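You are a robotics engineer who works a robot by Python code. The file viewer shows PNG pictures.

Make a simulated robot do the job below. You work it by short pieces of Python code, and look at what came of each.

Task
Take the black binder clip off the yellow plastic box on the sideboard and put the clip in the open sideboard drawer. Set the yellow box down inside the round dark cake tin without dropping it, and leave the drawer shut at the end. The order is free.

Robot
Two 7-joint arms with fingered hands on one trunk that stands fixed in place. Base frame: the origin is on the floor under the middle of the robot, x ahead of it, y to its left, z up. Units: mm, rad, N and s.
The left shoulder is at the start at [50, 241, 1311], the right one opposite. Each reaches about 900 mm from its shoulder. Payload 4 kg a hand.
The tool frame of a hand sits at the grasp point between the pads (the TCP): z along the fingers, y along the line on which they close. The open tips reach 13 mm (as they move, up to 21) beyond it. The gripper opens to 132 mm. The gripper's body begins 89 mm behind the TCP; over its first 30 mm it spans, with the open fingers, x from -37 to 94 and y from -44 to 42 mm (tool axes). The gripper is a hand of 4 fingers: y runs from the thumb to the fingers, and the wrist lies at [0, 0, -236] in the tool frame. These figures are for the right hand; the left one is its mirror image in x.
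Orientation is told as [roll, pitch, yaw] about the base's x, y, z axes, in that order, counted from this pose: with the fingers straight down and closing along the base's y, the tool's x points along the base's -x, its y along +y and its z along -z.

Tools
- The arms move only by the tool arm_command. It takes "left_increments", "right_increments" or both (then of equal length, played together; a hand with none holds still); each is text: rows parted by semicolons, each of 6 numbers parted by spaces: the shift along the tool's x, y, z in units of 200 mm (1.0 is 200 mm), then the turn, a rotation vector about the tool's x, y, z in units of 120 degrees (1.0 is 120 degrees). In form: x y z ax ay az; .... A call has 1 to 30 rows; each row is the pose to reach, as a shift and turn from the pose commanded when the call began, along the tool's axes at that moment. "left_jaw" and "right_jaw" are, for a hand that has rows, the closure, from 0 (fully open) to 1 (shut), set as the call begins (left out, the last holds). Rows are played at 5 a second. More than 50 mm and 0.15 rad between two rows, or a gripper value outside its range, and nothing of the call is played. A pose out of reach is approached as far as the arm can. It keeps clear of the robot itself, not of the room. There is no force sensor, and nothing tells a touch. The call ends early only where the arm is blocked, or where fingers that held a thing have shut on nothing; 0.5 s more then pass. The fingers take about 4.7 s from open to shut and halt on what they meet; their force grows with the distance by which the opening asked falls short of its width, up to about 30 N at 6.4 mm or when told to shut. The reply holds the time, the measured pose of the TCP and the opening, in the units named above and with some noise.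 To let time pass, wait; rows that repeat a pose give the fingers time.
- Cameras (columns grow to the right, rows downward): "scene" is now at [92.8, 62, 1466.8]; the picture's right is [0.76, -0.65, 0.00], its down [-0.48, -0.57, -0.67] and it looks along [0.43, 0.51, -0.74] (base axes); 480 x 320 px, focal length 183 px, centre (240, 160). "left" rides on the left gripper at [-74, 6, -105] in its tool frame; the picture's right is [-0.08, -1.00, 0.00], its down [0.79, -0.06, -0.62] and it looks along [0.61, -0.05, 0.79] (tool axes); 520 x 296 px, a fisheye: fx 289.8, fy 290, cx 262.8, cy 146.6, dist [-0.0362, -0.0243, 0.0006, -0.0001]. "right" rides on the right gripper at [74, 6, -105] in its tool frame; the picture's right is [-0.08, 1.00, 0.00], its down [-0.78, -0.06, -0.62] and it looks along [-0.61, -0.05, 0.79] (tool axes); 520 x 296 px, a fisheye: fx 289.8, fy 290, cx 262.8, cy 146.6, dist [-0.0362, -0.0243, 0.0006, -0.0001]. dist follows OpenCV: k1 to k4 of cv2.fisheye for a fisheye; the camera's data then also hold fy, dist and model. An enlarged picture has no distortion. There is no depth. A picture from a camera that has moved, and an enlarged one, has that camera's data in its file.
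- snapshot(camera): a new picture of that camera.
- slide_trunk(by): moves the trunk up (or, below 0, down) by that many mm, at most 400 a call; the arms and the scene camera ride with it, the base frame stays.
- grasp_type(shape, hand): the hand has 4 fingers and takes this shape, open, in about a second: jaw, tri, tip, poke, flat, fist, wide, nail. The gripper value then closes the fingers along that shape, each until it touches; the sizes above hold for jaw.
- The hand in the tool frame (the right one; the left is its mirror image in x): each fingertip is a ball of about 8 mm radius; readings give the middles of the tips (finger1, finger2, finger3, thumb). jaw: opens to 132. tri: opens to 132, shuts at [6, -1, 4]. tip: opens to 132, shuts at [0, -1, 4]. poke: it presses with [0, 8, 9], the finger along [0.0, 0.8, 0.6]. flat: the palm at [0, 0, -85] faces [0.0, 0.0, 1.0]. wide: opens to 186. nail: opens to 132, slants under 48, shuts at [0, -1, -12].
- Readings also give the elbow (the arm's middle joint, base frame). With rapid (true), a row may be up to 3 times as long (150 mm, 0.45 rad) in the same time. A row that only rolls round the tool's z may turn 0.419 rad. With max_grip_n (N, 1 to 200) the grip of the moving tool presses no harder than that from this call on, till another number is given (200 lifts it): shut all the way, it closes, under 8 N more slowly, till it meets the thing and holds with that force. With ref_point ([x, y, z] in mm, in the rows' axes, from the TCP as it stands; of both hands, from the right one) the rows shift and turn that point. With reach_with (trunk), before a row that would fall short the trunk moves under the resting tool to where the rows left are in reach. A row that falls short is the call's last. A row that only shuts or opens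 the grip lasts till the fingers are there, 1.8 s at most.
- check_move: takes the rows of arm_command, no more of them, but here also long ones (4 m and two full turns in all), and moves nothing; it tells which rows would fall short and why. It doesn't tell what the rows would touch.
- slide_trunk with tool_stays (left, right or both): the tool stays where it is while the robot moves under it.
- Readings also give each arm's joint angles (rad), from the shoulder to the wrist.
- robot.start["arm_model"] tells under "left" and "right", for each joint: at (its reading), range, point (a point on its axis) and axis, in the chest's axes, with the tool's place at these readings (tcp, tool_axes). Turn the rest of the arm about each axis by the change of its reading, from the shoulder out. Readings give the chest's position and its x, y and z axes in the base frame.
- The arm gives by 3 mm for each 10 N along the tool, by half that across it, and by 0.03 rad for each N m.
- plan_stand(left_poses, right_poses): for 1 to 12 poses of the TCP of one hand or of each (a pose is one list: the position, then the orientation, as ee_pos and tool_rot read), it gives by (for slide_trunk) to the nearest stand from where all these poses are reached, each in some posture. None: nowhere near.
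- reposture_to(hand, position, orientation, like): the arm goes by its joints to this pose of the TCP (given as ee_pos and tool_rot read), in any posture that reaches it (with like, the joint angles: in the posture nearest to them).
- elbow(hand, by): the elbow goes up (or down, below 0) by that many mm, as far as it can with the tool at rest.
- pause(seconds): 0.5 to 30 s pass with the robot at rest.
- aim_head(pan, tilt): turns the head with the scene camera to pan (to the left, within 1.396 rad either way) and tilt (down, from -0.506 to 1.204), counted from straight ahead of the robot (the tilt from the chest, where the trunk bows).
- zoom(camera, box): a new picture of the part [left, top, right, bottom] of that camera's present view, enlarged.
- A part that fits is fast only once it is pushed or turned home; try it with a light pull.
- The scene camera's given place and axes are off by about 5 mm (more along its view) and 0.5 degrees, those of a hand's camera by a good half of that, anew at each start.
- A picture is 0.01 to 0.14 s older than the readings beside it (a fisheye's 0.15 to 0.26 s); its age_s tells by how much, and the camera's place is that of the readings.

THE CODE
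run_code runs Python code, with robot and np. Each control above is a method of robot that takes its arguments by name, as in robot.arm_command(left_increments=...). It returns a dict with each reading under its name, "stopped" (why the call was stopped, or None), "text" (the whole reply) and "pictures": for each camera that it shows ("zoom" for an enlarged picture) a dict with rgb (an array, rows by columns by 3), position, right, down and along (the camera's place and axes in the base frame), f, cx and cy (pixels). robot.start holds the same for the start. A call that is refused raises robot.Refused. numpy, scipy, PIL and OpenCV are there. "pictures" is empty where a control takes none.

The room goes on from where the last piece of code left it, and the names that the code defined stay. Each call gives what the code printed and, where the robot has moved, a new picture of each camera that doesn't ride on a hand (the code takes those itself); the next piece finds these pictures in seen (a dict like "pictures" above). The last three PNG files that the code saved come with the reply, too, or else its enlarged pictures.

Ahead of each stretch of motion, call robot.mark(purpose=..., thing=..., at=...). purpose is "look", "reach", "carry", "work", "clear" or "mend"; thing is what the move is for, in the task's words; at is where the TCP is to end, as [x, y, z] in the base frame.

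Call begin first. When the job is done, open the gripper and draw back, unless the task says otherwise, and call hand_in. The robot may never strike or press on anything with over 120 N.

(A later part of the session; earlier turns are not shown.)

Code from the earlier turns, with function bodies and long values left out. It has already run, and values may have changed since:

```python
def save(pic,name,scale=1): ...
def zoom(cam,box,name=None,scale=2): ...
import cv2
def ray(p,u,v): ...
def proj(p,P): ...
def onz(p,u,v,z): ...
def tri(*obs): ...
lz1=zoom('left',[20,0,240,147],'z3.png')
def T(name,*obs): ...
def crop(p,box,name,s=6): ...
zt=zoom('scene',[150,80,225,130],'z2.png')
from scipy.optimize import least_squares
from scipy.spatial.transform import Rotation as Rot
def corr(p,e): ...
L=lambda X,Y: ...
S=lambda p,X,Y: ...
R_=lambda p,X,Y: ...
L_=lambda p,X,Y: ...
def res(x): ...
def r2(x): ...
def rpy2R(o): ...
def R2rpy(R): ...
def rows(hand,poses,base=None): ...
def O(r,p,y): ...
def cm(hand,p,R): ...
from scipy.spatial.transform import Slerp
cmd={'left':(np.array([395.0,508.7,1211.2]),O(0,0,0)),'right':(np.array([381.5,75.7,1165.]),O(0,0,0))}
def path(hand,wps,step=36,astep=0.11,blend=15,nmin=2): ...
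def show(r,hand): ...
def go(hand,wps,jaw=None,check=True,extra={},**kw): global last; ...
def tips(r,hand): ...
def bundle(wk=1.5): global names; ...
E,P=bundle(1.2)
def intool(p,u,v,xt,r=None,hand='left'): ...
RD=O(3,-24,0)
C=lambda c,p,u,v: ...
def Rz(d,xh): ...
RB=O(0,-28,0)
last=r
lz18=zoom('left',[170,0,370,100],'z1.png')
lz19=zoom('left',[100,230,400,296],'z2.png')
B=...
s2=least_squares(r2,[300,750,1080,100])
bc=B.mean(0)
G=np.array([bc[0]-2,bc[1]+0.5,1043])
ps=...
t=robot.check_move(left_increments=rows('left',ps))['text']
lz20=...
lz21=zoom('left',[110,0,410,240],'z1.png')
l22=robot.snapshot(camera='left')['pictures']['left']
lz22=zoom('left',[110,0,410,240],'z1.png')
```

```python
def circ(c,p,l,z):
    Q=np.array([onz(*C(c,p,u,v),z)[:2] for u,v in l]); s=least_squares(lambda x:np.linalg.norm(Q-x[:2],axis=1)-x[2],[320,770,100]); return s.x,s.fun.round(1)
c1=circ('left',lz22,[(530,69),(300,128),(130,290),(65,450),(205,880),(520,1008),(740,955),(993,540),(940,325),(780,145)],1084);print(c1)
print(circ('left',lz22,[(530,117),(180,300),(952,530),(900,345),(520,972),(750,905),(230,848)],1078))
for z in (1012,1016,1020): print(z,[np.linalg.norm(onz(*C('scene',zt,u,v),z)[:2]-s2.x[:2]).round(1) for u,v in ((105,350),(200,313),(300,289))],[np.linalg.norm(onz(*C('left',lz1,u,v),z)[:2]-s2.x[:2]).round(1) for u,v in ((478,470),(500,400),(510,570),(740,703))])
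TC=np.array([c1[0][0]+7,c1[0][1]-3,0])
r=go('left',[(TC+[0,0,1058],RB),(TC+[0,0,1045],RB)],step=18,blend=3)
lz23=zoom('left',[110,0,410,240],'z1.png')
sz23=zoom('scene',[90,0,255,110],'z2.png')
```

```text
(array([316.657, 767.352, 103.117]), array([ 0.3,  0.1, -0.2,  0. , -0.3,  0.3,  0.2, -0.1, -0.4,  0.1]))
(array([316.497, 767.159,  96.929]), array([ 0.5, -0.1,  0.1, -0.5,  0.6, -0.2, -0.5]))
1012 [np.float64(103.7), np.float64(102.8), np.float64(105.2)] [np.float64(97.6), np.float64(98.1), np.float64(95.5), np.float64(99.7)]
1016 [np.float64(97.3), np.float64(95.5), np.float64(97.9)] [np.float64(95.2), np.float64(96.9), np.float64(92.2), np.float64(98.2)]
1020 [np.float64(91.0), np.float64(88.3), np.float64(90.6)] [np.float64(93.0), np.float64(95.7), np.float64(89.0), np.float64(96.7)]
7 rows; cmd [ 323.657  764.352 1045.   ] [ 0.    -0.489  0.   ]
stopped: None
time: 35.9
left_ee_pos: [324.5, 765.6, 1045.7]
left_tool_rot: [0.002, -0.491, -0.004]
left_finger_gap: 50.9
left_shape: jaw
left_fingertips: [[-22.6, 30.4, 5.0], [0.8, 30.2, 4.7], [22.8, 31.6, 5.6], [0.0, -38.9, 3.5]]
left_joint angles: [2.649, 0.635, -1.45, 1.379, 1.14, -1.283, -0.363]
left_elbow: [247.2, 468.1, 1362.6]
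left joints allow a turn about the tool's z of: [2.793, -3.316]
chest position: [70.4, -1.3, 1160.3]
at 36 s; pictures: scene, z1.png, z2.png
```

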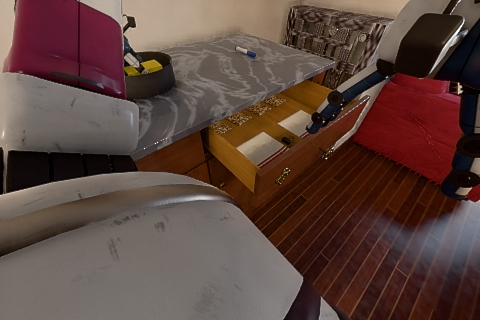

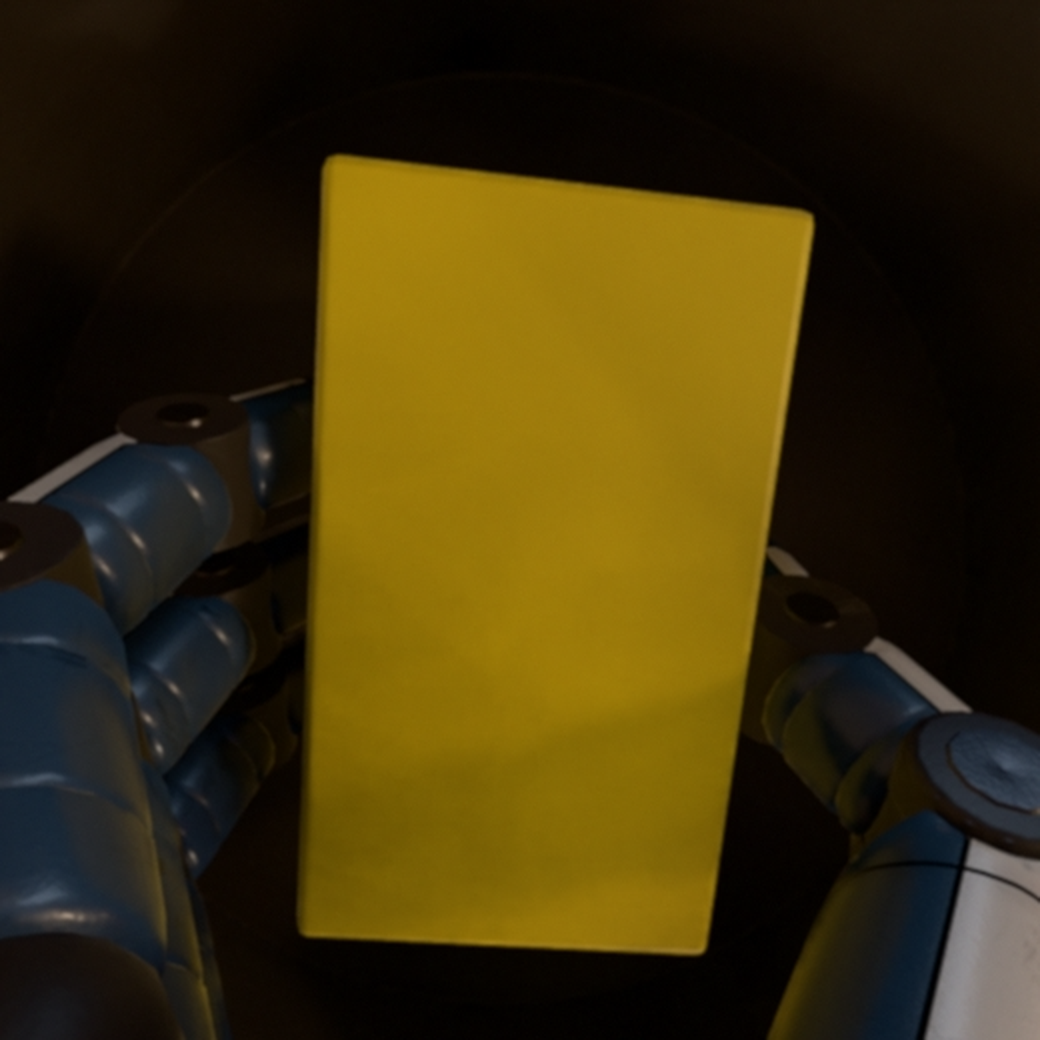

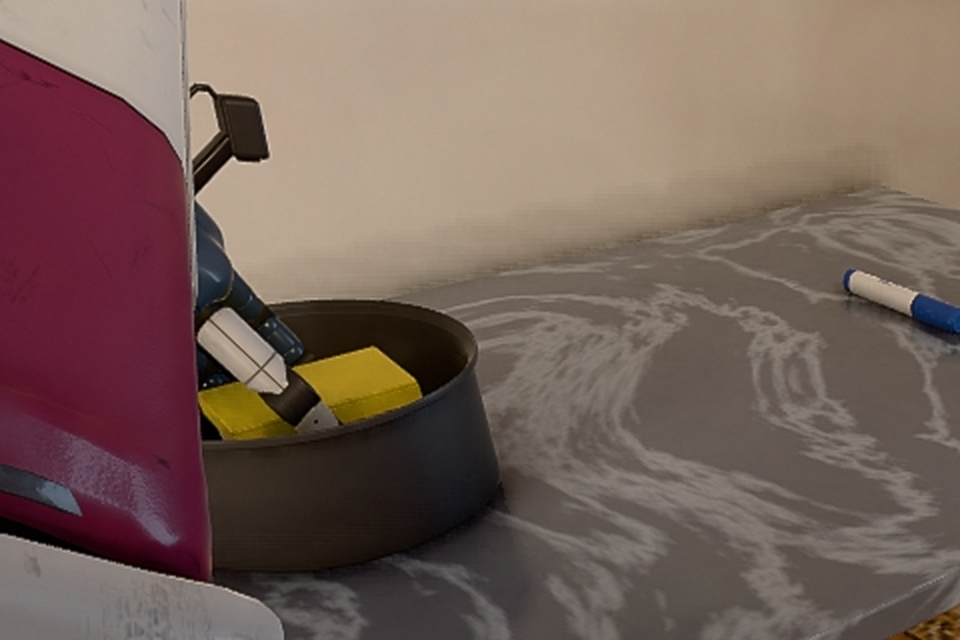

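```python
def lidc(p):
    a=p['rgb'].astype(float); m=((a[...,0]>70)&(a[...,2]<0.35*a[...,0])&(a[...,1]>0.65*a[...,0])).astype(np.uint8)
    n,lab,st,ce=cv2.connectedComponentsWithStats(m); i=1+np.argmax(st[1:,4]); return st[i],ce[i]
r=go('left',[(TC+[0,0,1042.3],RB)],nmin=2)
lz24=zoom('left',[110,0,410,240],'z1.png')
for p in (lz20,lz21,lz22,lz23,lz24): print(lidc(p))
```

```text
2 rows; cmd [ 323.657  764.352 1042.3  ] [ 0.    -0.489  0.   ]
stopped: None
time: 36.3
left_ee_pos: [324.6, 765.6, 1045.5]
left_tool_rot: [0.0, -0.49, -0.006]
left_finger_gap: 50.9
left_shape: jaw
left_fingertips: [[-22.6, 30.4, 5.0], [0.8, 30.2, 4.7], [22.8, 31.6, 5.6], [0.0, -38.9, 3.5]]
left_joint angles: [2.649, 0.635, -1.449, 1.381, 1.141, -1.279, -0.363]
left_elbow: [249.9, 467.1, 1363.9]
left joints allow a turn about the tool's z of: [2.793, -3.316]
chest position: [70.2, -1.2, 1160.3]
(array([  148,    83,   242,   387, 82081], dtype=int32), array([259.801, 273.783]))
(array([  150,    81,   255,   395, 83633], dtype=int32), array([268.441, 276.644]))
(array([  149,    77,   259,   401, 86379], dtype=int32), array([267.505, 275.035]))
(array([  150,    77,   257,   401, 86445], dtype=int32), array([267.694, 274.682]))
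(array([  149,    76,   259,   402, 87333], dtype=int32), array([267.895, 275.219]))
at 36 s; pictures: scene, z1.png
```

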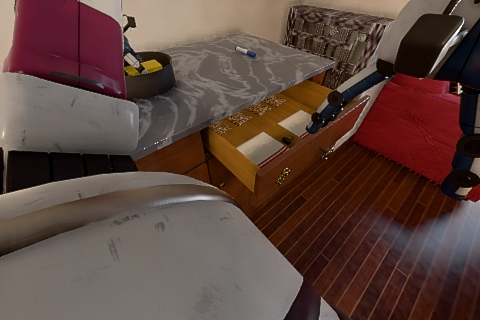

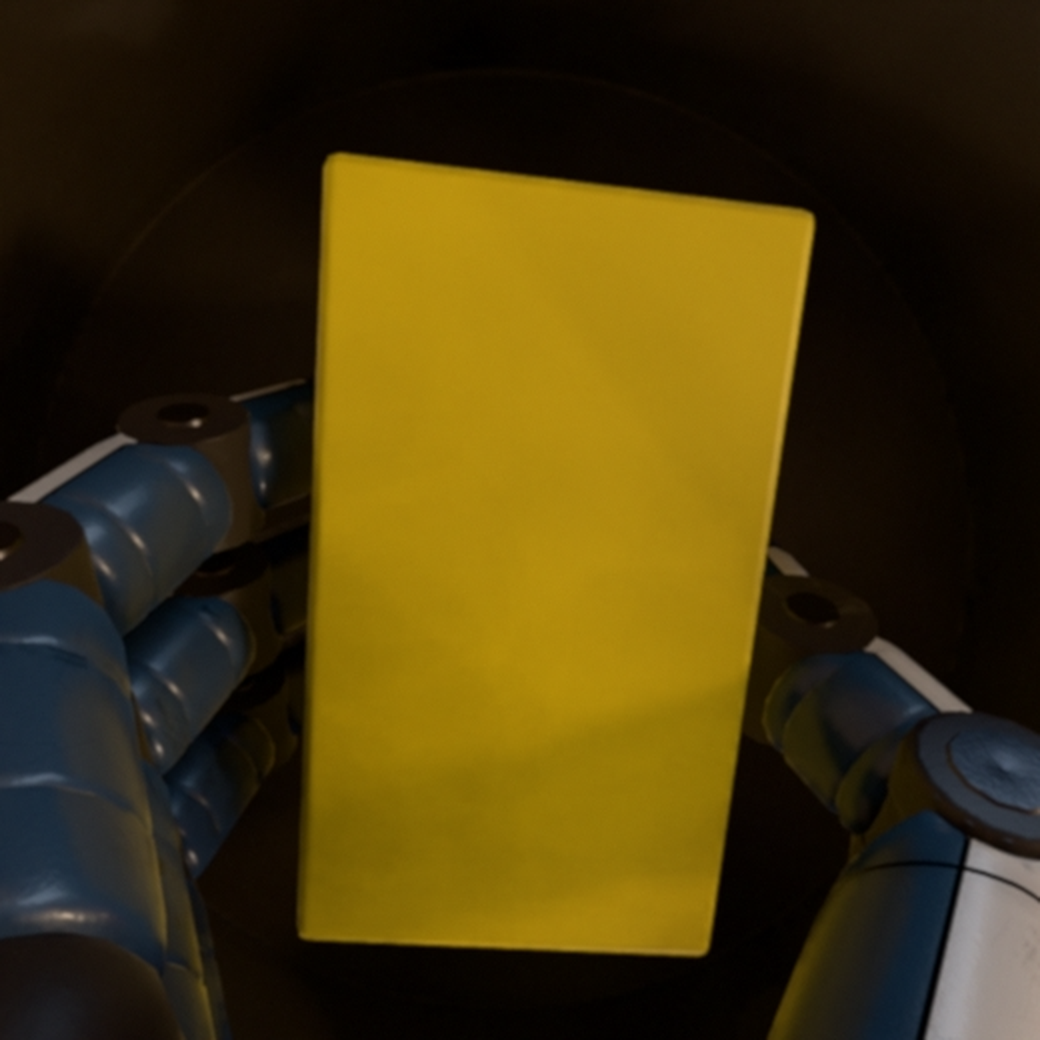

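```python
robot.mark(purpose='clear',thing='yellow plastic box',at=[324,764,1140])
r=go('left',[(TC+[0,0,1044.5],RB)],jaw=0.42,nmin=3)
lz25=zoom('left',[110,0,410,240],'z1.png')
for X in (560,700):
  for d in ([0.55,0.62,-0.56],[0.55,0.45,-0.7],[0.5,0.25,-0.83]):
    RP=Rz(d,[d[2],0,-d[0]]); off=RP@np.array([0,55,5.])+[0,8,0]
    ps=[(TC+[0,0,1140],RB),([520,400,1120],RB),(np.array([X,195,1040])-off,RP)]+[(np.array([X,y,905])-off,RP) for y in (195,300,400,485)]
    print(X,d,ps[3][0].round(),robot.check_move(left_increments=rows('left',ps))['text'].split('\n')[0])
```

```text
3 rows; cmd [ 323.657  764.352 1044.5  ] [ 0.    -0.489  0.   ]
stopped: None
time: 38.1
left_ee_pos: [323.8, 764.0, 1044.3]
left_tool_rot: [-0.002, -0.49, -0.003]
left_finger_gap: 75.4
left_shape: jaw
left_fingertips: [[-23.2, 45.2, 5.2], [-0.4, 45.8, 4.4], [23.4, 46.7, 5.1], [0.1, -47.7, 3.9]]
left_joint angles: [2.651, 0.634, -1.449, 1.388, 1.138, -1.279, -0.365]
left_elbow: [250.6, 472.4, 1363.2]
left joints allow a turn about the tool's z of: [2.793, -3.316]
chest position: [70.5, -0.8, 1160.2]
560 [0.55, 0.62, -0.56] [581. 141. 883.] left hand would fall short: row 2, 3, 4, 5, 6, 7 (row 2: the arm would meet the robot's body; short by 21.0 mm and 0.0 rad; another posture of the arm reaches the last pose; with reach_with the robot looks for a place from which the rows are in reach)
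560 [0.55, 0.45, -0.7] [573. 136. 889.] left hand would fall short: row 2, 3, 4, 5, 6, 7 (row 2: the arm would meet the robot's body; short by 21.0 mm and 0.0 rad; another posture of the arm reaches the last pose; with reach_with the robot looks for a place from which the rows are in reach)
560 [0.5, 0.25, -0.83] [565. 132. 897.] left hand would fall short: row 2, 3, 4, 5, 6 (row 2: the arm would meet the robot's body; short by 21.0 mm and 0.0 rad; another posture of the arm reaches the last pose; with reach_with the robot looks for a place from which the rows are in reach)
700 [0.55, 0.62, -0.56] [721. 141. 883.] left hand would fall short: row 2, 3, 4, 5 (row 2: the arm would meet the robot's body; short by 21.0 mm and 0.0 rad; another posture of the arm reaches the last pose; with reach_with the robot looks for a place from which the rows are in reach)
700 [0.55, 0.45, -0.7] [713. 136. 889.] left hand would fall short: row 2, 3, 4, 5, 6 (row 2: the arm would meet the robot's body; short by 21.0 mm and 0.0 rad; another posture of the arm reaches the last pose; with reach_with the robot looks for a place from which the rows are in reach)
700 [0.5, 0.25, -0.83] [705. 132. 897.] left hand would fall short: row 2, 3, 4, 5 (row 2: the arm would meet the robot's body; short by 21.0 mm and 0.0 rad; another posture of the arm reaches the last pose; with reach_with the robot looks for a place from which the rows are in reach)
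at 38 s; pictures: scene, z1.png
```

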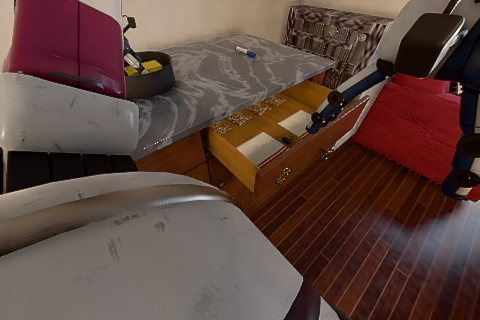

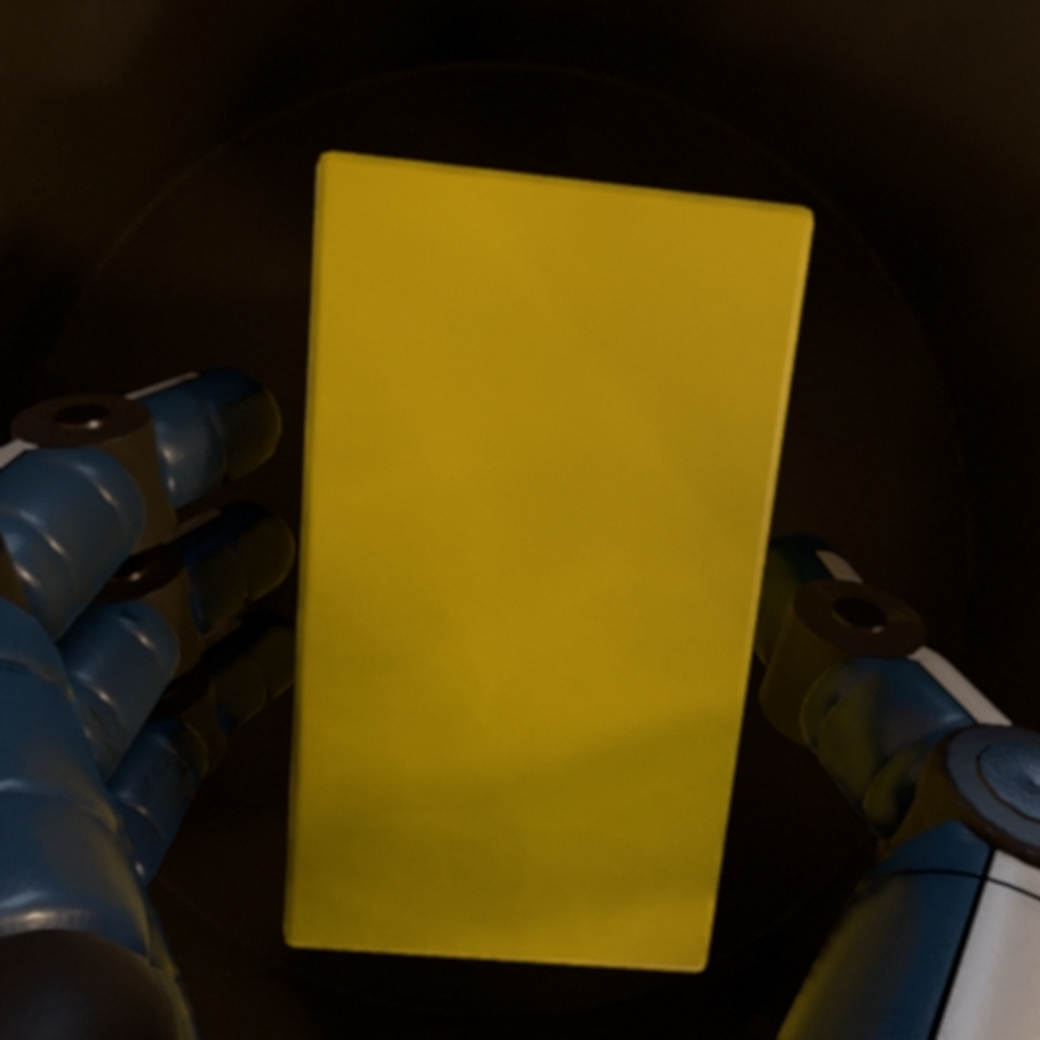

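```python
print([onz(*C('left',lz25,u,v),1067) for u,v in ((319,150),(814,207),(285,946),(706,972))])
RR=O(0,0,0)
for rp in ([400,-180,1165],[400,-260,1165]):
 for X in (570,700):
  for d in ([0.55,0.62,-0.56],[0.55,0.5,-0.67]):
    RP=Rz(d,[d[2],0,-d[0]]); off=RP@np.array([0,55,5.])+[0,8,0]
    ps=[(TC+[0,0,1140],RB),([430,620,1140],RB),(np.array([X,195,1040])-off,RP)]+[(np.array([X,y,905])-off,RP) for y in (195,300,400,485)]
    pr=[cmd['right']]+[(rp,RR)]*6
    print(rp,X,d,ps[3][0].round(),robot.check_move(left_increments=rows('left',ps),right_increments=rows('right',pr))['text'].split('\nleft fingertips')[0])
```

```text
[array([ 380.183,  794.032, 1067.   ]), array([ 378.187,  730.429, 1067.   ]), array([ 270.545,  797.298, 1067.   ]), array([ 268.837,  733.509, 1067.   ])]
[400, -180, 1165] 570 [0.55, 0.62, -0.56] [591. 141. 883.] left hand would fall short: row 3, 4, 5, 6, 7 (row 3: the arm would meet the robot's body; short by 338.0 mm and 0.471 rad; another posture of the arm reaches the last pose; with reach_with the robot looks for a place from which the rows are in reach)
[400, -180, 1165] 570 [0.55, 0.5, -0.67] [585. 137. 887.] left hand would fall short: row 3, 4, 5, 6, 7 (row 3: the arm would meet the robot's body; short by 328.0 mm and 0.349 rad; another posture of the arm reaches the last pose; with reach_with the robot looks for a place from which the rows are in reach)
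[400, -180, 1165] 700 [0.55, 0.62, -0.56] [721. 141. 883.] left hand would fall short: row 3, 4, 5 (row 3: the arm would meet the robot's body; short by 358.0 mm and 0.454 rad; another posture of the arm reaches the last pose; with reach_with the robot looks for a place from which the rows are in reach)
[400, -180, 1165] 700 [0.55, 0.5, -0.67] [715. 137. 887.] left hand would fall short: row 3 (row 3: the arm would meet the robot's body; short by 367.0 mm and 0.367 rad; another posture of the arm reaches the last pose; with reach_with the robot looks for a place from which the rows are in reach)
[400, -260, 1165] 570 [0.55, 0.62, -0.56] [591. 141. 883.] left hand would fall short: row 3, 4, 5, 6, 7 (row 3: the arm would meet the robot's body; short by 338.0 mm and 0.471 rad; another posture of the arm reaches the last pose; with reach_with the robot looks for a place from which the rows are in reach)
[400, -260, 1165] 570 [0.55, 0.5, -0.67] [585. 137. 887.] left hand would fall short: row 3, 4, 5, 6, 7 (row 3: the arm would meet the robot's body; short by 329.0 mm and 0.349 rad; another posture of the arm reaches the last pose; with reach_with the robot looks for a place from which the rows are in reach)
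[400, -260, 1165] 700 [0.55, 0.62, -0.56] [721. 141. 883.] left hand would fall short: row 3, 4 (row 3: the arm would meet the robot's body; short by 368.0 mm and 0.454 rad; another posture of the arm reaches the last pose; with reach_with the robot looks for a place from which the rows are in reach)
[400, -260, 1165] 700 [0.55, 0.5, -0.67] [715. 137. 887.] left hand would fall short: row 3 (row 3: the arm would meet the robot's body; short by 369.0 mm and 0.367 rad; another posture of the arm reaches the last pose; with reach_with the robot looks for a place from which the rows are in reach)
at 38 s; pictures: scene
```

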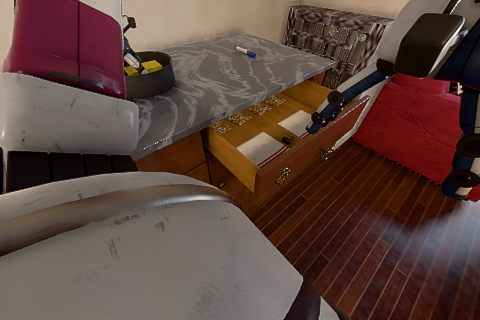

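```python
AM=robot.start['arm_model']
CH=np.array(last['chest position']); CA=np.array(last['chest axes']).T
def fk(hand,q,ch=None,ca=None):
    m=AM[hand]; R=np.eye(3); t=np.zeros(3); J=[]
    ch=CH if ch is None else ch; ca=CA if ca is None else ca
    for i in range(7):
        p=np.array(m['point'][i]);a=np.array(m['axis'][i]);a=a/np.linalg.norm(a)
        J.append(ch+ca@(R@p+t))
        Ri=Rot.from_rotvec(a*(q[i]-m['at'][i])).as_matrix(); t=t+R@(p-Ri@p); R=R@Ri
    return ch+ca@(R@np.array(m['tcp'])+t), ca@R@np.array(m['tool_axes']).T, np.array(J)
qn=np.array(last['left_joint angles']); print(fk('left',qn)[0],fk('left',qn)[2][3],last['left_elbow'])
def ik(hand,p,R,q0,ez=None):
    lo,hi=np.array(AM[hand]['range']).T
    def f(q):
        a,b,J=fk(hand,q); r=list((a-p)/1.)+list(Rot.from_matrix(R.T@b).as_rotvec()*300)+list(0.5*(q-q0))
        if ez is not None: r.append((J[3][2]-ez)*0.2)
        return r
    s=least_squares(f,np.clip(q0,lo+1e-3,hi-1e-3),bounds=(lo,hi)); return s.x,np.linalg.norm(s.fun[:6]),fk(hand,s.x)[2]
for X in (570,700):
  for d in ([0.55,0.5,-0.67],[0.5,0.3,-0.81]):
    RP=Rz(d,[d[2],0,-d[0]]); off=RP@np.array([0,35,5.])+[0,8,0]
    for ez in (1330,1250,1180):
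        for y,z in ((200,1020),(200,915),(485,915)):
            q,e,J=ik('left',np.array([X,y,z])-off,RP,np.array([2.0,0.3,0.6,1.8,0.8,-0.3,0.3]),ez); print(X,d,ez,y,z,q.round(2),round(e,1),J[3].round(),J[5].round())
for X in (570,700):
  for d in ([0.55,0.5,-0.67],[0.5,0.3,-0.81]):
    RP=Rz(d,[d[2],0,-d[0]]); off=RP@np.array([0,35,5.])+[0,8,0]
    ps=[(TC+[0,0,1140],RB),([520,650,1130],RB),([680,400,1070],RB),(np.array([X,300,1030])-off,RP),(np.array([X,200,1020])-off,RP)]+[(np.array([X,y,915])-off,RP) for y in (200,300,400,485)]
    pr=[cmd['right']]+[([400,-260,1165],RR)]*8
    print(X,d,'alone',robot.check_move(left_increments=rows('left',ps))['text'].split('\nleft fingertips')[0][:150])
    print(X,d,'aside',robot.check_move(left_increments=rows('left',ps),right_increments=rows('right',pr))['text'].split('\nleft fingertips')[0][:150])
```

```text
[ 323.737  763.792 1043.269] [ 248.795  467.995 1361.568] [250.6, 472.4, 1363.2]
570 [0.55, 0.5, -0.67] 1330 200 1020 [2.31 0.27 0.96 1.99 1.33 1.55 0.25] 0.0 [ 381.  306. 1330.] [ 448.   41. 1168.]
570 [0.55, 0.5, -0.67] 1330 200 915 [ 2.33 -0.06  0.58  1.95  1.35  1.16  0.53] 0.0 [ 386.  202. 1330.] [ 448.   41. 1063.]
570 [0.55, 0.5, -0.67] 1330 485 915 [2.49 0.62 0.13 2.11 0.74 0.97 0.35] 0.0 [ 315.  436. 1330.] [ 448.  326. 1063.]
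570 [0.55, 0.5, -0.67] 1250 200 1020 [2.04 0.39 1.26 1.99 1.13 1.84 0.15] 0.0 [ 405.  345. 1250.] [ 448.   41. 1168.]
570 [0.55, 0.5, -0.67] 1250 200 915 [2.06 0.23 0.91 1.95 1.11 1.57 0.39] 0.0 [ 417.  297. 1250.] [ 448.   41. 1063.]
570 [0.55, 0.5, -0.67] 1250 485 915 [2.32 0.97 0.5  2.11 0.69 1.24 0.01] 0.0 [ 275.  516. 1250.] [ 448.  326. 1063.]
570 [0.55, 0.5, -0.67] 1180 200 1020 [1.85 0.43 1.47 1.99 0.99 2.01 0.05] 0.9 [ 412.  357. 1195.] [ 449.   42. 1168.]
570 [0.55, 0.5, -0.67] 1180 200 915 [1.83 0.36 1.17 1.95 0.93 1.8  0.25] 0.0 [ 421.  336. 1180.] [ 448.   41. 1063.]
570 [0.55, 0.5, -0.67] 1180 485 915 [ 1.97  1.16  0.97  2.11  0.62  1.4  -0.2 ] 0.0 [ 250.  545. 1180.] [ 448.  326. 1063.]
570 [0.5, 0.3, -0.81] 1330 200 1020 [2.34 0.44 1.02 2.04 1.39 1.39 0.05] 0.0 [ 361.  364. 1330.] [ 455.   86. 1207.]
570 [0.5, 0.3, -0.81] 1330 200 915 [2.33 0.22 0.69 2.03 1.27 1.08 0.32] 0.0 [ 383.  296. 1330.] [ 455.   86. 1102.]
570 [0.5, 0.3, -0.81] 1330 485 915 [ 2.63  0.8   0.12  2.07  0.96  0.73 -0.09] 0.0 [ 263.  483. 1330.] [ 455.  371. 1102.]
570 [0.5, 0.3, -0.81] 1250 200 1020 [ 2.05  0.55  1.36  2.04  1.23  1.67 -0.03] 0.0 [ 385.  393. 1250.] [ 455.   86. 1207.]
570 [0.5, 0.3, -0.81] 1250 200 915 [2.07 0.44 1.01 2.03 1.12 1.41 0.19] 0.0 [ 399.  362. 1250.] [ 455.   86. 1102.]
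570 [0.5, 0.3, -0.81] 1250 485 915 [ 2.47  1.11  0.47  2.07  0.95  1.02 -0.35] 0.0 [ 230.  541. 1250.] [ 455.  371. 1102.]
570 [0.5, 0.3, -0.81] 1180 200 1020 [ 1.79  0.56  1.65  2.04  1.08  1.89 -0.12] 0.0 [ 396.  398. 1180.] [ 455.   86. 1207.]
570 [0.5, 0.3, -0.81] 1180 200 915 [1.83 0.53 1.29 2.03 0.99 1.62 0.06] 0.0 [ 400.  390. 1180.] [ 455.   86. 1102.]
570 [0.5, 0.3, -0.81] 1180 485 915 [ 2.03  1.28  1.04  2.07  0.89  1.22 -0.52] 0.0 [ 212.  562. 1180.] [ 455.  371. 1102.]
700 [0.55, 0.5, -0.67] 1330 200 1020 [ 2.32  0.05  0.69  1.49  1.49  1.21 -0.05] 0.0 [ 388.  238. 1330.] [ 578.   41. 1168.]
700 [0.55, 0.5, -0.67] 1330 200 915 [ 2.28 -0.33  0.2   1.45  1.78  0.75  0.12] 1.3 [ 380.  122. 1300.] [ 578.   42. 1064.]
700 [0.55, 0.5, -0.67] 1330 485 915 [ 2.31  0.15 -0.09  1.6   1.13  0.45  0.34] 0.4 [ 390.  293. 1318.] [ 578.  326. 1063.]
700 [0.55, 0.5, -0.67] 1250 200 1020 [ 2.04  0.26  1.15  1.49  1.12  1.57 -0.15] 0.0 [ 416.  302. 1250.] [ 578.   41. 1168.]
700 [0.55, 0.5, -0.67] 1250 200 915 [2.06 0.08 0.74 1.44 1.25 1.25 0.09] 0.0 [ 422.  246. 1250.] [ 578.   41. 1063.]
700 [0.55, 0.5, -0.67] 1250 485 915 [ 2.08 -0.37 -0.73  1.6  -0.86  0.17  2.91] 0.0 [ 405.  136. 1251.] [ 578.  326. 1063.]
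700 [0.55, 0.5, -0.67] 1180 200 1020 [ 1.8   0.32  1.5   1.49  0.84  1.78 -0.29] 0.0 [ 425.  319. 1180.] [ 578.   41. 1168.]
700 [0.55, 0.5, -0.67] 1180 200 915 [ 1.83  0.24  1.13  1.44  0.95  1.52 -0.05] 0.0 [ 429.  297. 1180.] [ 578.   41. 1063.]
700 [0.55, 0.5, -0.67] 1180 485 915 [ 2.04 -0.4  -0.8   1.6  -0.89  0.21  3.  ] 3.7 [ 405.  126. 1237.] [ 577.  327. 1059.]
700 [0.5, 0.3, -0.81] 1330 200 1020 [ 2.32  0.24  0.82  1.52  1.56  1.12 -0.28] 0.0 [ 383.  299. 1330.] [ 585.   86. 1207.]
700 [0.5, 0.3, -0.81] 1330 200 915 [ 2.35 -0.16  0.27  1.52  1.86  0.58 -0.13] 0.0 [ 381.  176. 1330.] [ 585.   86. 1102.]
700 [0.5, 0.3, -0.81] 1330 485 915 [ 2.33  0.04 -0.34  1.55  0.46 -0.06  1.06] 0.1 [ 388.  265. 1329.] [ 585.  371. 1102.]
700 [0.5, 0.3, -0.81] 1250 200 1020 [ 2.04  0.39  1.26  1.52  1.25  1.45 -0.33] 0.0 [ 405.  345. 1250.] [ 585.   86. 1207.]
700 [0.5, 0.3, -0.81] 1250 200 915 [ 2.06  0.27  0.9   1.52  1.28  1.15 -0.13] 0.0 [ 415.  310. 1250.] [ 585.   86. 1102.]
700 [0.5, 0.3, -0.81] 1250 485 915 [ 2.07 -0.33 -0.89  1.55  1.72 -0.54  0.27] 0.0 [ 410.  150. 1250.] [ 585.  371. 1102.]
700 [0.5, 0.3, -0.81] 1180 200 1020 [ 1.79  0.42  1.62  1.52  1.    1.68 -0.44] 0.0 [ 415.  354. 1180.] [ 585.   86. 1207.]
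700 [0.5, 0.3, -0.81] 1180 200 915 [ 1.82  0.39  1.27  1.52  1.04  1.4  -0.25] 0.0 [ 418.  345. 1180.] [ 585.   86. 1102.]
700 [0.5, 0.3, -0.81] 1180 485 915 [ 1.94 -0.4  -1.1   1.54  1.81 -0.69  0.32] 2.8 [ 412.  131. 1212.] [ 586.  374. 1101.]
570 [0.55, 0.5, -0.67] alone left hand would fall short: row 4, 5, 6, 7 (row 4: the arm would meet the other arm; short by 178.0 mm and 0.559 rad; another posture of the arm reach
570 [0.55, 0.5, -0.67] aside left hand would fall short: row 4, 5, 6, 7, 8, 9 (row 4: the arm would meet the robot's body; short by 144.0 mm and 0.436 rad; another posture of the 
570 [0.5, 0.3, -0.81] alone left hand would fall short: row 4, 5, 6, 7, 8, 9 (row 4: the arm would meet the other arm; short by 181.0 mm and 0.297 rad; another posture of the arm
570 [0.5, 0.3, -0.81] aside left hand would fall short: row 4, 5, 6, 7, 8, 9 (row 4: the arm would meet the robot's body; short by 155.0 mm and 0.262 rad; another posture of the 
700 [0.55, 0.5, -0.67] alone left hand would fall short: row 4, 5, 6, 7, 8, 9 (row 4: the arm would meet the other arm; short by 151.0 mm and 0.559 rad; another posture of the arm
700 [0.55, 0.5, -0.67] aside left hand would fall short: row 4, 5, 6, 7, 8, 9 (row 4: the arm would meet the robot's body; short by 131.0 mm and 0.489 rad; another posture of the 
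700 [0.5, 0.3, -0.81] alone left hand would fall short: row 4 (row 4: the arm would meet the other arm; short by 149.0 mm and 0.297 rad; another posture of the arm reaches the la
700 [0.5, 0.3, -0.81] aside left hand would fall short: row 4 (row 4: the arm would meet the robot's body; short by 120.0 mm and 0.244 rad; another posture of the arm reaches the
at 38 s; pictures: scene
```

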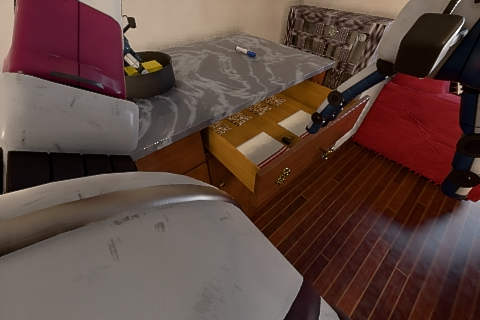

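```python
robot.mark(purpose='clear',thing='yellow plastic box',at=[345,745,1150])
pl=path('left',[(TC+[0,0,1125],RB),([345,745,1150],RB)],step=30,blend=8,nmin=8)
pr=path('right',[([390,-170,1165],RR)],step=40,nmin=8); print(len(pl),len(pr))
a=dict(left_increments=rows('left',pl),right_increments=rows('right',pr))
t=robot.check_move(**a)['text']; print(t.split('\n')[0])
if 'every row' in t:
    r=robot.arm_command(**a); last=r; print(r['text'],r['stopped']); cmd['left']=pl[-1]; cmd['right']=pr[-1]
    lz26=zoom('left',[110,0,410,296],'z1.png')
    d=[0.55,0.56,-0.62]; RP=Rz(d,[d[2],0,-d[0]]); off=RP@np.array([0,46,5.])+[0,8,0]
    q0=np.array(last['left_joint angles'])
    for tgt in ([705,190,1040],):
        q1,e,J=ik('left',np.array(tgt)-off,RP,np.array([2.0,0.3,1.1,1.5,1.1,1.5,-0.1]),1260); print(q1,e,J[3],J[5])
        for s in np.linspace(0,1,11):
            a_,b_,J=fk('left',q0+s*(q1-q0)); print(a_.round(),b_[:,2].round(2),J[3].round())
```

```text
8 8
every row is in reach
time: 40.2
left_ee_pos: [345.4, 746.0, 1149.2]
left_tool_rot: [-0.002, -0.49, -0.003]
left_finger_gap: 75.4
left_shape: jaw
left_fingertips: [[-23.2, 45.2, 5.2], [-0.4, 45.8, 4.4], [23.4, 46.7, 5.1], [0.1, -47.7, 3.9]]
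left_joint angles: [2.709, 0.496, -1.545, 1.3, 1.079, -1.447, -0.188]
left_elbow: [252.0, 433.6, 1391.8]
right_ee_pos: [390.4, -168.1, 1162.2]
right_tool_rot: [0.002, 0.001, -0.001]
right_finger_gap: 132.0
right_shape: jaw
right_fingertips: [[23.6, 74.2, 4.7], [-0.2, 73.5, 5.7], [-22.8, 74.2, 5.2], [-0.5, -75.1, 3.5]]
right_joint angles: [2.717, 0.747, 1.196, 2.065, -0.799, -1.569, -0.394]
right_elbow: [247.1, -452.5, 1377.9]
left joints allow a turn about the tool's z of: [2.967, -3.142]
right joints allow a turn about the tool's z of: [3.491, -2.967]
trunk travel left (down, up): [-172.0, 180.0]
chest position: [70.7, -0.6, 1159.7]
chest axes: [[0.9879, -0.0001, -0.155], [0.0001, 1.0, -0.0001], [0.155, 0.0001, 0.9879]]
head pan, tilt: [0.869, 0.836] None
[ 2.07   0.14   1.084  1.367  1.166  1.583 -0.129] 0.0004563416259826185 [ 418.431  261.659 1259.996] [ 589.375    8.721 1170.216]
[ 345.  745. 1149.] [ 0.47 -0.   -0.88] [ 250.  430. 1396.]
[ 445.  748. 1110.] [ 0.5   0.1  -0.86] [ 276.  419. 1386.]
[ 545.  726. 1076.] [ 0.55  0.19 -0.82] [ 300.  405. 1375.]
[ 637.  681. 1046.] [ 0.6   0.25 -0.76] [ 324.  390. 1362.]
[ 713.  615. 1022.] [ 0.66  0.3  -0.69] [ 345.  373. 1348.]
[ 770.  534. 1003.] [ 0.7   0.35 -0.63] [ 364.  354. 1333.]
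[802. 446. 990.] [ 0.72  0.39 -0.58] [ 380.  335. 1318.]
[811. 357. 985.] [ 0.71  0.43 -0.55] [ 393.  316. 1303.]
[798. 273. 989.] [ 0.69  0.48 -0.55] [ 404.  297. 1289.]
[ 766.  200. 1002.] [ 0.63  0.52 -0.57] [ 412.  278. 1274.]
[ 719.  141. 1024.] [ 0.55  0.56 -0.62] [ 418.  262. 1260.]
at 40 s; pictures: scene, z1.png
```

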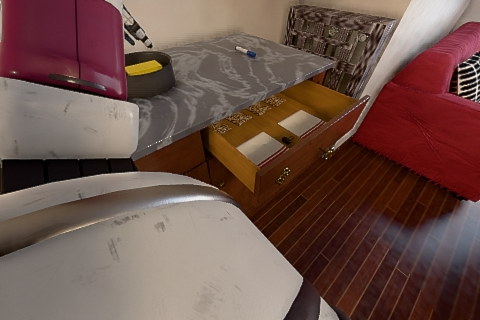

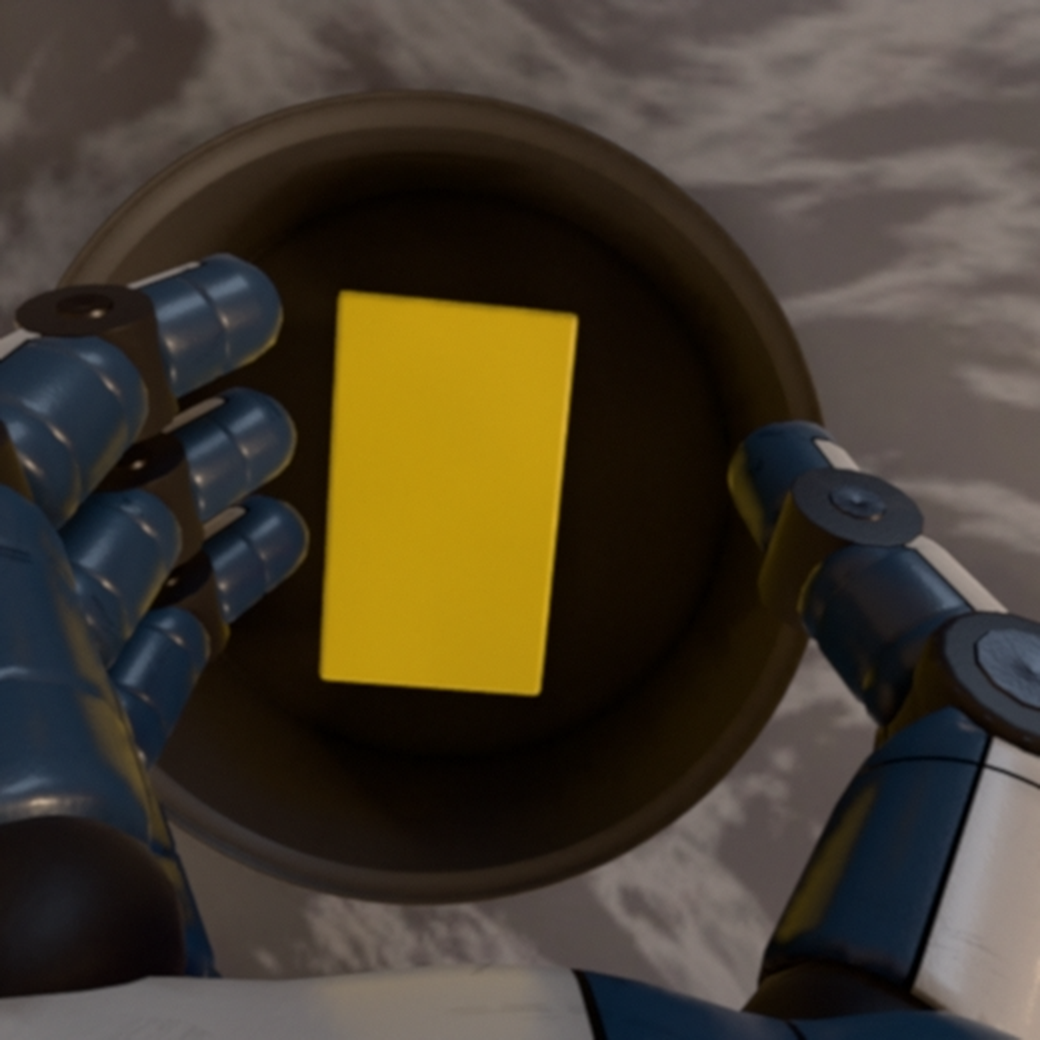

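```python
def short(t): return t.split('\nleft fingertips')[0][:135]
for X in (705,):
 for d in ([0.55,0.56,-0.62],[0.5,0.42,-0.76],[0.68,0.5,-0.53]):
  RP=Rz(d,[d[2],0,-d[0]]); off=RP@np.array([0,46,5.])+[0,8,0]
  sl=Slerp([0,1],Rot.from_matrix([RB,RP])); M=lambda s:sl(s).as_matrix()
  for mids in ([([600,560,1075],M(.3))],[([620,640,1085],M(.1)),([730,450,1055],M(.4))],[([620,680,1090],M(.7)),([740,500,1055],M(1))],[([660,660,1080],M(0)),([780,430,1050],M(0.1))],[([560,600,1070],M(0)),([680,330,1040],M(0))]):
    ps=mids+[(np.array([X,195,1030])-off,RP)]+[(np.array([X,y,920])-off,RP) for y in (195,300,400,485)]
    print(X,d,[m[0] for m in mids],short(robot.check_move(left_increments=rows('left',ps))['text']))
```

```text
705 [0.55, 0.56, -0.62] [[600, 560, 1075]] left hand would fall short: row 2 (row 2: the arm would meet the robot's body; short by 325.0 mm and 0.332 rad; another posture of the 
705 [0.55, 0.56, -0.62] [[620, 640, 1085], [730, 450, 1055]] left hand would fall short: row 3, 4, 5, 6, 7 (row 3: the arm would meet the robot's body; short by 279.0 mm and 0.349 rad; another pos
705 [0.55, 0.56, -0.62] [[620, 680, 1090], [740, 500, 1055]] left hand would fall short: row 2, 3 (row 2: the arm would meet the robot's body; short by 21.0 mm and 0.017 rad; another posture of th
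705 [0.55, 0.56, -0.62] [[660, 660, 1080], [780, 430, 1050]] left hand would fall short: row 3 (row 3: the arm would meet the robot's body; short by 255.0 mm and 0.489 rad; another posture of the 
705 [0.55, 0.56, -0.62] [[560, 600, 1070], [680, 330, 1040]] left hand would fall short: row 2, 3 (row 2: the arm would meet the robot's body; short by 36.0 mm and 0.0 rad; another posture of the 
705 [0.5, 0.42, -0.76] [[600, 560, 1075]] left hand would fall short: row 2 (row 2: the arm would meet the robot's body; short by 299.0 mm and 0.209 rad; another posture of the 
705 [0.5, 0.42, -0.76] [[620, 640, 1085], [730, 450, 1055]] left hand would fall short: row 3, 4 (row 3: the arm would meet the robot's body; short by 274.0 mm and 0.227 rad; another posture of t
705 [0.5, 0.42, -0.76] [[620, 680, 1090], [740, 500, 1055]] left hand would fall short: row 3, 4 (row 3: the arm would meet the robot's body; short by 336.0 mm and 0.0 rad; another posture of the
705 [0.5, 0.42, -0.76] [[660, 660, 1080], [780, 430, 1050]] left hand would fall short: row 3, 4 (row 3: the arm would meet the robot's body; short by 248.0 mm and 0.332 rad; another posture of t
705 [0.5, 0.42, -0.76] [[560, 600, 1070], [680, 330, 1040]] left hand would fall short: row 2, 3 (row 2: the arm would meet the robot's body; short by 36.0 mm and 0.0 rad; another posture of the 
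705 [0.68, 0.5, -0.53] [[600, 560, 1075]] left hand would fall short: row 2, 3, 4, 5, 6 (row 2: the arm would meet the robot's body; short by 303.0 mm and 0.332 rad; another pos
705 [0.68, 0.5, -0.53] [[620, 640, 1085], [730, 450, 1055]] left hand would fall short: row 3, 4, 5, 6, 7 (row 3: the arm would meet the robot's body; short by 275.0 mm and 0.367 rad; another pos
705 [0.68, 0.5, -0.53] [[620, 680, 1090], [740, 500, 1055]] left hand would fall short: row 3, 4, 5, 6, 7 (row 3: the arm would meet the robot's body; short by 334.0 mm and 0.0 rad; another postu
705 [0.68, 0.5, -0.53] [[660, 660, 1080], [780, 430, 1050]] left hand would fall short: row 3, 4, 5, 6, 7 (row 3: the arm would meet the robot's body; short by 231.0 mm and 0.471 rad; another pos
705 [0.68, 0.5, -0.53] [[560, 600, 1070], [680, 330, 1040]] left hand would fall short: row 2, 3, 4, 5, 6, 7 (row 2: the arm would meet the robot's body; short by 36.0 mm and 0.0 rad; another pos
at 40 s; pictures: scene
```

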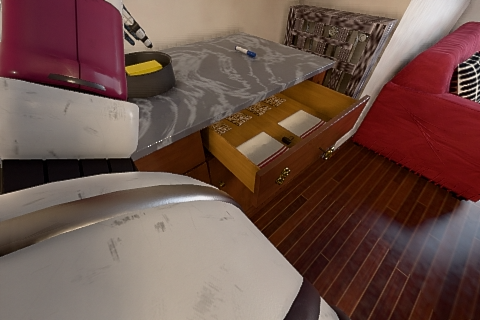

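```python
d=[0.55,0.56,-0.62]; RP=Rz(d,[d[2],0,-d[0]]); off=RP@np.array([0,46,5.])+[0,8,0]
sl=Slerp([0,1],Rot.from_matrix([RB,RP])); M=lambda s:sl(s).as_matrix()
cand={}
for i,(p,s,ez) in enumerate([([580,145,1060],1,1290),([580,145,1090],1,1290),([560,250,1100],.8,1300),([540,350,1110],.6,1310),([500,450,1120],.5,1330),([620,300,1110],.7,1290),([580,380,1110],.6,1300),([680,200,1100],.9,1270)]):
    q1,e,J=ik('left',np.array(p,float),M(s),np.array([2.2,0.5,0.9,1.7,1.1,1.3,-0.1]),ez); cand[i]=(p,M(s),q1)
    F=[fk('left',q0+t*(q1-q0)) for t in np.linspace(0,1,11)]; A=np.array([f[0] for f in F])
    u=(A[-1]-A[0]);u/=np.linalg.norm(u); dev=np.linalg.norm(np.cross(A-A[0],u),axis=1).max()
    print(i,p,q1.round(2),round(e,1),J[3].round(),'dev',dev.round(),'minz',A[:,2].min().round(),A[[1,2,3,5,7]].round().tolist())
```

```text
0 [580, 145, 1060] [2.16 0.3  1.25 1.92 1.24 1.89 0.15] 0.0 [ 399.  315. 1290.] dev 290.0 minz 909.0 [[434.0, 744.0, 1088.0], [519.0, 717.0, 1032.0], [592.0, 665.0, 983.0], [680.0, 507.0, 918.0], [685.0, 326.0, 919.0]]
1 [580, 145, 1090] [2.15 0.33 1.34 1.9  1.24 1.96 0.08] 0.0 [ 398.  322. 1290.] dev 301.0 minz 918.0 [[437.0, 744.0, 1087.0], [525.0, 715.0, 1030.0], [600.0, 660.0, 981.0], [690.0, 496.0, 922.0], [693.0, 313.0, 934.0]]
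2 [560, 250, 1100] [ 2.29  0.71  1.27  2.15  1.26  1.78 -0.07] 0.0 [ 330.  442. 1300.] dev 287.0 minz 880.0 [[420.0, 743.0, 1069.0], [489.0, 713.0, 997.0], [548.0, 660.0, 939.0], [622.0, 508.0, 880.0], [633.0, 355.0, 914.0]]
3 [540, 350, 1110] [ 2.69  1.02  0.9   2.22  1.34  1.49 -0.36] 0.0 [ 219.  521. 1310.] dev 257.0 minz 903.0 [[400.0, 748.0, 1071.0], [455.0, 728.0, 1003.0], [505.0, 687.0, 950.0], [580.0, 564.0, 903.0], [604.0, 436.0, 943.0]]
4 [500, 450, 1120] [ 2.97  1.37  0.74  2.21  1.34  1.57 -0.74] 7.0 [ 140.  572. 1234.] dev 259.0 minz 899.0 [[387.0, 757.0, 1066.0], [432.0, 746.0, 995.0], [477.0, 713.0, 940.0], [553.0, 606.0, 899.0], [583.0, 499.0, 952.0]]
5 [620, 300, 1110] [ 2.31  0.81  1.22  1.96  1.22  1.61 -0.34] 0.0 [ 312.  468. 1290.] dev 269.0 minz 899.0 [[419.0, 745.0, 1072.0], [490.0, 720.0, 1004.0], [554.0, 674.0, 950.0], [644.0, 541.0, 899.0], [677.0, 403.0, 934.0]]
6 [580, 380, 1110] [ 2.63  1.03  0.89  2.08  1.3   1.43 -0.48] 0.0 [ 226.  523. 1300.] dev 248.0 minz 910.0 [[402.0, 750.0, 1073.0], [459.0, 733.0, 1007.0], [511.0, 697.0, 956.0], [594.0, 587.0, 910.0], [630.0, 470.0, 946.0]]
7 [680, 200, 1100] [ 2.1   0.43  1.35  1.63  1.09  1.76 -0.26] 0.0 [ 394.  357. 1270.] dev 272.0 minz 943.0 [[438.0, 745.0, 1087.0], [529.0, 719.0, 1033.0], [611.0, 669.0, 989.0], [727.0, 520.0, 943.0], [761.0, 354.0, 964.0]]
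at 40 s; pictures: none, as the robot has not moved
```

```python
import time
def jac(hand,q):
    a,b,_=fk(hand,q); Jm=np.zeros((6,7))
    for i in range(7):
        dq=np.zeros(7);dq[i]=1e-4;a2,b2,_=fk(hand,q+dq);Jm[:3,i]=(a2-a)/1e-4/1000;Jm[3:,i]=Rot.from_matrix(b2@b.T).as_rotvec()/1e-4
    return a,b,Jm
def track(q,wps,hand='left',st=40):
    q=np.array(q,float);out=[]
    for p,R in wps:
        a0,b0,_=fk(hand,q);p=np.array(p,float);S_=Slerp([0,1],Rot.from_matrix([b0,R]));n=int(max(np.linalg.norm(p-a0)/st,Rot.from_matrix(b0.T@R).magnitude()/0.15))+1
        for t in np.arange(1,n+1)/n:
            for k in range(2 if t==1 else 1):
                a,b,Jm=jac(hand,q);e=np.r_[(a0+t*(p-a0)-a)/1000,Rot.from_matrix(S_(t).as_matrix()@b.T).as_rotvec()]
                q=q+Jm.T@np.linalg.solve(Jm@Jm.T+1e-5*np.eye(6),e)
        out.append(q.copy())
    return out
print(track([2.47,0.634,-0.908,0.707,0.78,-1.258,0.435],[([610,400,1078],RD),([618,337,1055],RD),([620,335,990],RD),([618,338,871],RD)])[2:])
t0=time.time()
for X in (705,760):
 for d in ([0.55,0.56,-0.62],[0.75,0.5,-0.42],[0.55,0.3,-0.78]):
  for spin in (-90,-50,50):
    RP=Rz(d,[d[2],0,-d[0]])@Rot.from_euler('z',spin,degrees=True).as_matrix()
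    sl=Slerp([0,1],Rot.from_matrix([RB,RP])); M=lambda s:sl(s).as_matrix()
    ps=[([600,580,1075],M(.5)),([X,400,1045],M(1)),([X,150,1035],RP)]+[([X,y,915],RP) for y in (150,300,450)]
    print(X,d,spin,short(robot.check_move(left_increments=rows('left',ps))['text'])[:115])
print(time.time()-t0)
```

```text
[array([ 2.602, -0.264, -0.49 ,  1.859,  1.165, -0.548,  0.464]), array([ 2.436,  0.035, -0.221,  1.853,  1.497, -0.149, -0.022])]
705 [0.55, 0.56, -0.62] -90 left hand would fall short: row 2, 3, 4, 5, 6 (row 2: the arm would meet the robot's body; short by 47.0 mm and 0.1
705 [0.55, 0.56, -0.62] -50 every row is in reach
705 [0.55, 0.56, -0.62] 50 left hand would fall short: row 2 (row 2: the arm would meet the robot's body; short by 102.0 mm and 0.262 rad; ano
705 [0.75, 0.5, -0.42] -90 left hand would fall short: row 2, 3, 4, 5, 6 (row 2: the arm would meet the robot's body; short by 59.0 mm and 0.2
705 [0.75, 0.5, -0.42] -50 left hand would fall short: row 2, 3, 4, 5, 6 (row 2: the arm would meet the robot's body; short by 73.0 mm and 0.2
705 [0.75, 0.5, -0.42] 50 left hand would fall short: row 2, 3, 4, 5, 6 (row 2: the arm would meet the robot's body; short by 103.0 mm and 0.
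705 [0.55, 0.3, -0.78] -90 left hand would fall short: row 2, 3, 4, 5 (row 2: the arm would meet the robot's body; short by 59.0 mm and 0.227 
705 [0.55, 0.3, -0.78] -50 left hand would fall short: row 2, 3, 4, 5 (row 2: the arm would meet the robot's body; short by 50.0 mm and 0.105 
705 [0.55, 0.3, -0.78] 50 left hand would fall short: row 2 (row 2: the arm would meet the robot's body; short by 29.0 mm and 0.07 rad; anoth
760 [0.55, 0.56, -0.62] -90 every row is in reach
760 [0.55, 0.56, -0.62] -50 left hand would fall short: row 2, 3, 4, 5, 6 (row 2: the arm would meet the robot's body; short by 119.0 mm and 0.
760 [0.55, 0.56, -0.62] 50 left hand would fall short: row 2 (row 2: the arm would meet the robot's body; short by 130.0 mm and 0.279 rad; ano
760 [0.75, 0.5, -0.42] -90 left hand would fall short: row 2, 3, 4, 5, 6 (row 2: the arm would meet the robot's body; short by 81.0 mm and 0.3
760 [0.75, 0.5, -0.42] -50 left hand would fall short: row 2, 3, 4, 5, 6 (row 2: the arm would meet the robot's body; short by 72.0 mm and 0.1
760 [0.75, 0.5, -0.42] 50 left hand would fall short: row 2, 3, 4, 5, 6 (row 2: the arm would meet the robot's body; short by 143.0 mm and 0.
760 [0.55, 0.3, -0.78] -90 left hand would fall short: row 2, 3, 4, 5 (row 2: the arm would meet the robot's body; short by 58.0 mm and 0.192 
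760 [0.55, 0.3, -0.78] -50 left hand would fall short: row 2, 3, 4, 5 (row 2: the arm would meet the robot's body; short by 59.0 mm and 0.105 
760 [0.55, 0.3, -0.78] 50 left hand would fall short: row 2 (row 2: the arm would meet the robot's body; short by 22.0 mm and 0.035 rad; anot
5.2582128047943115
at 40 s; pictures: scene
```

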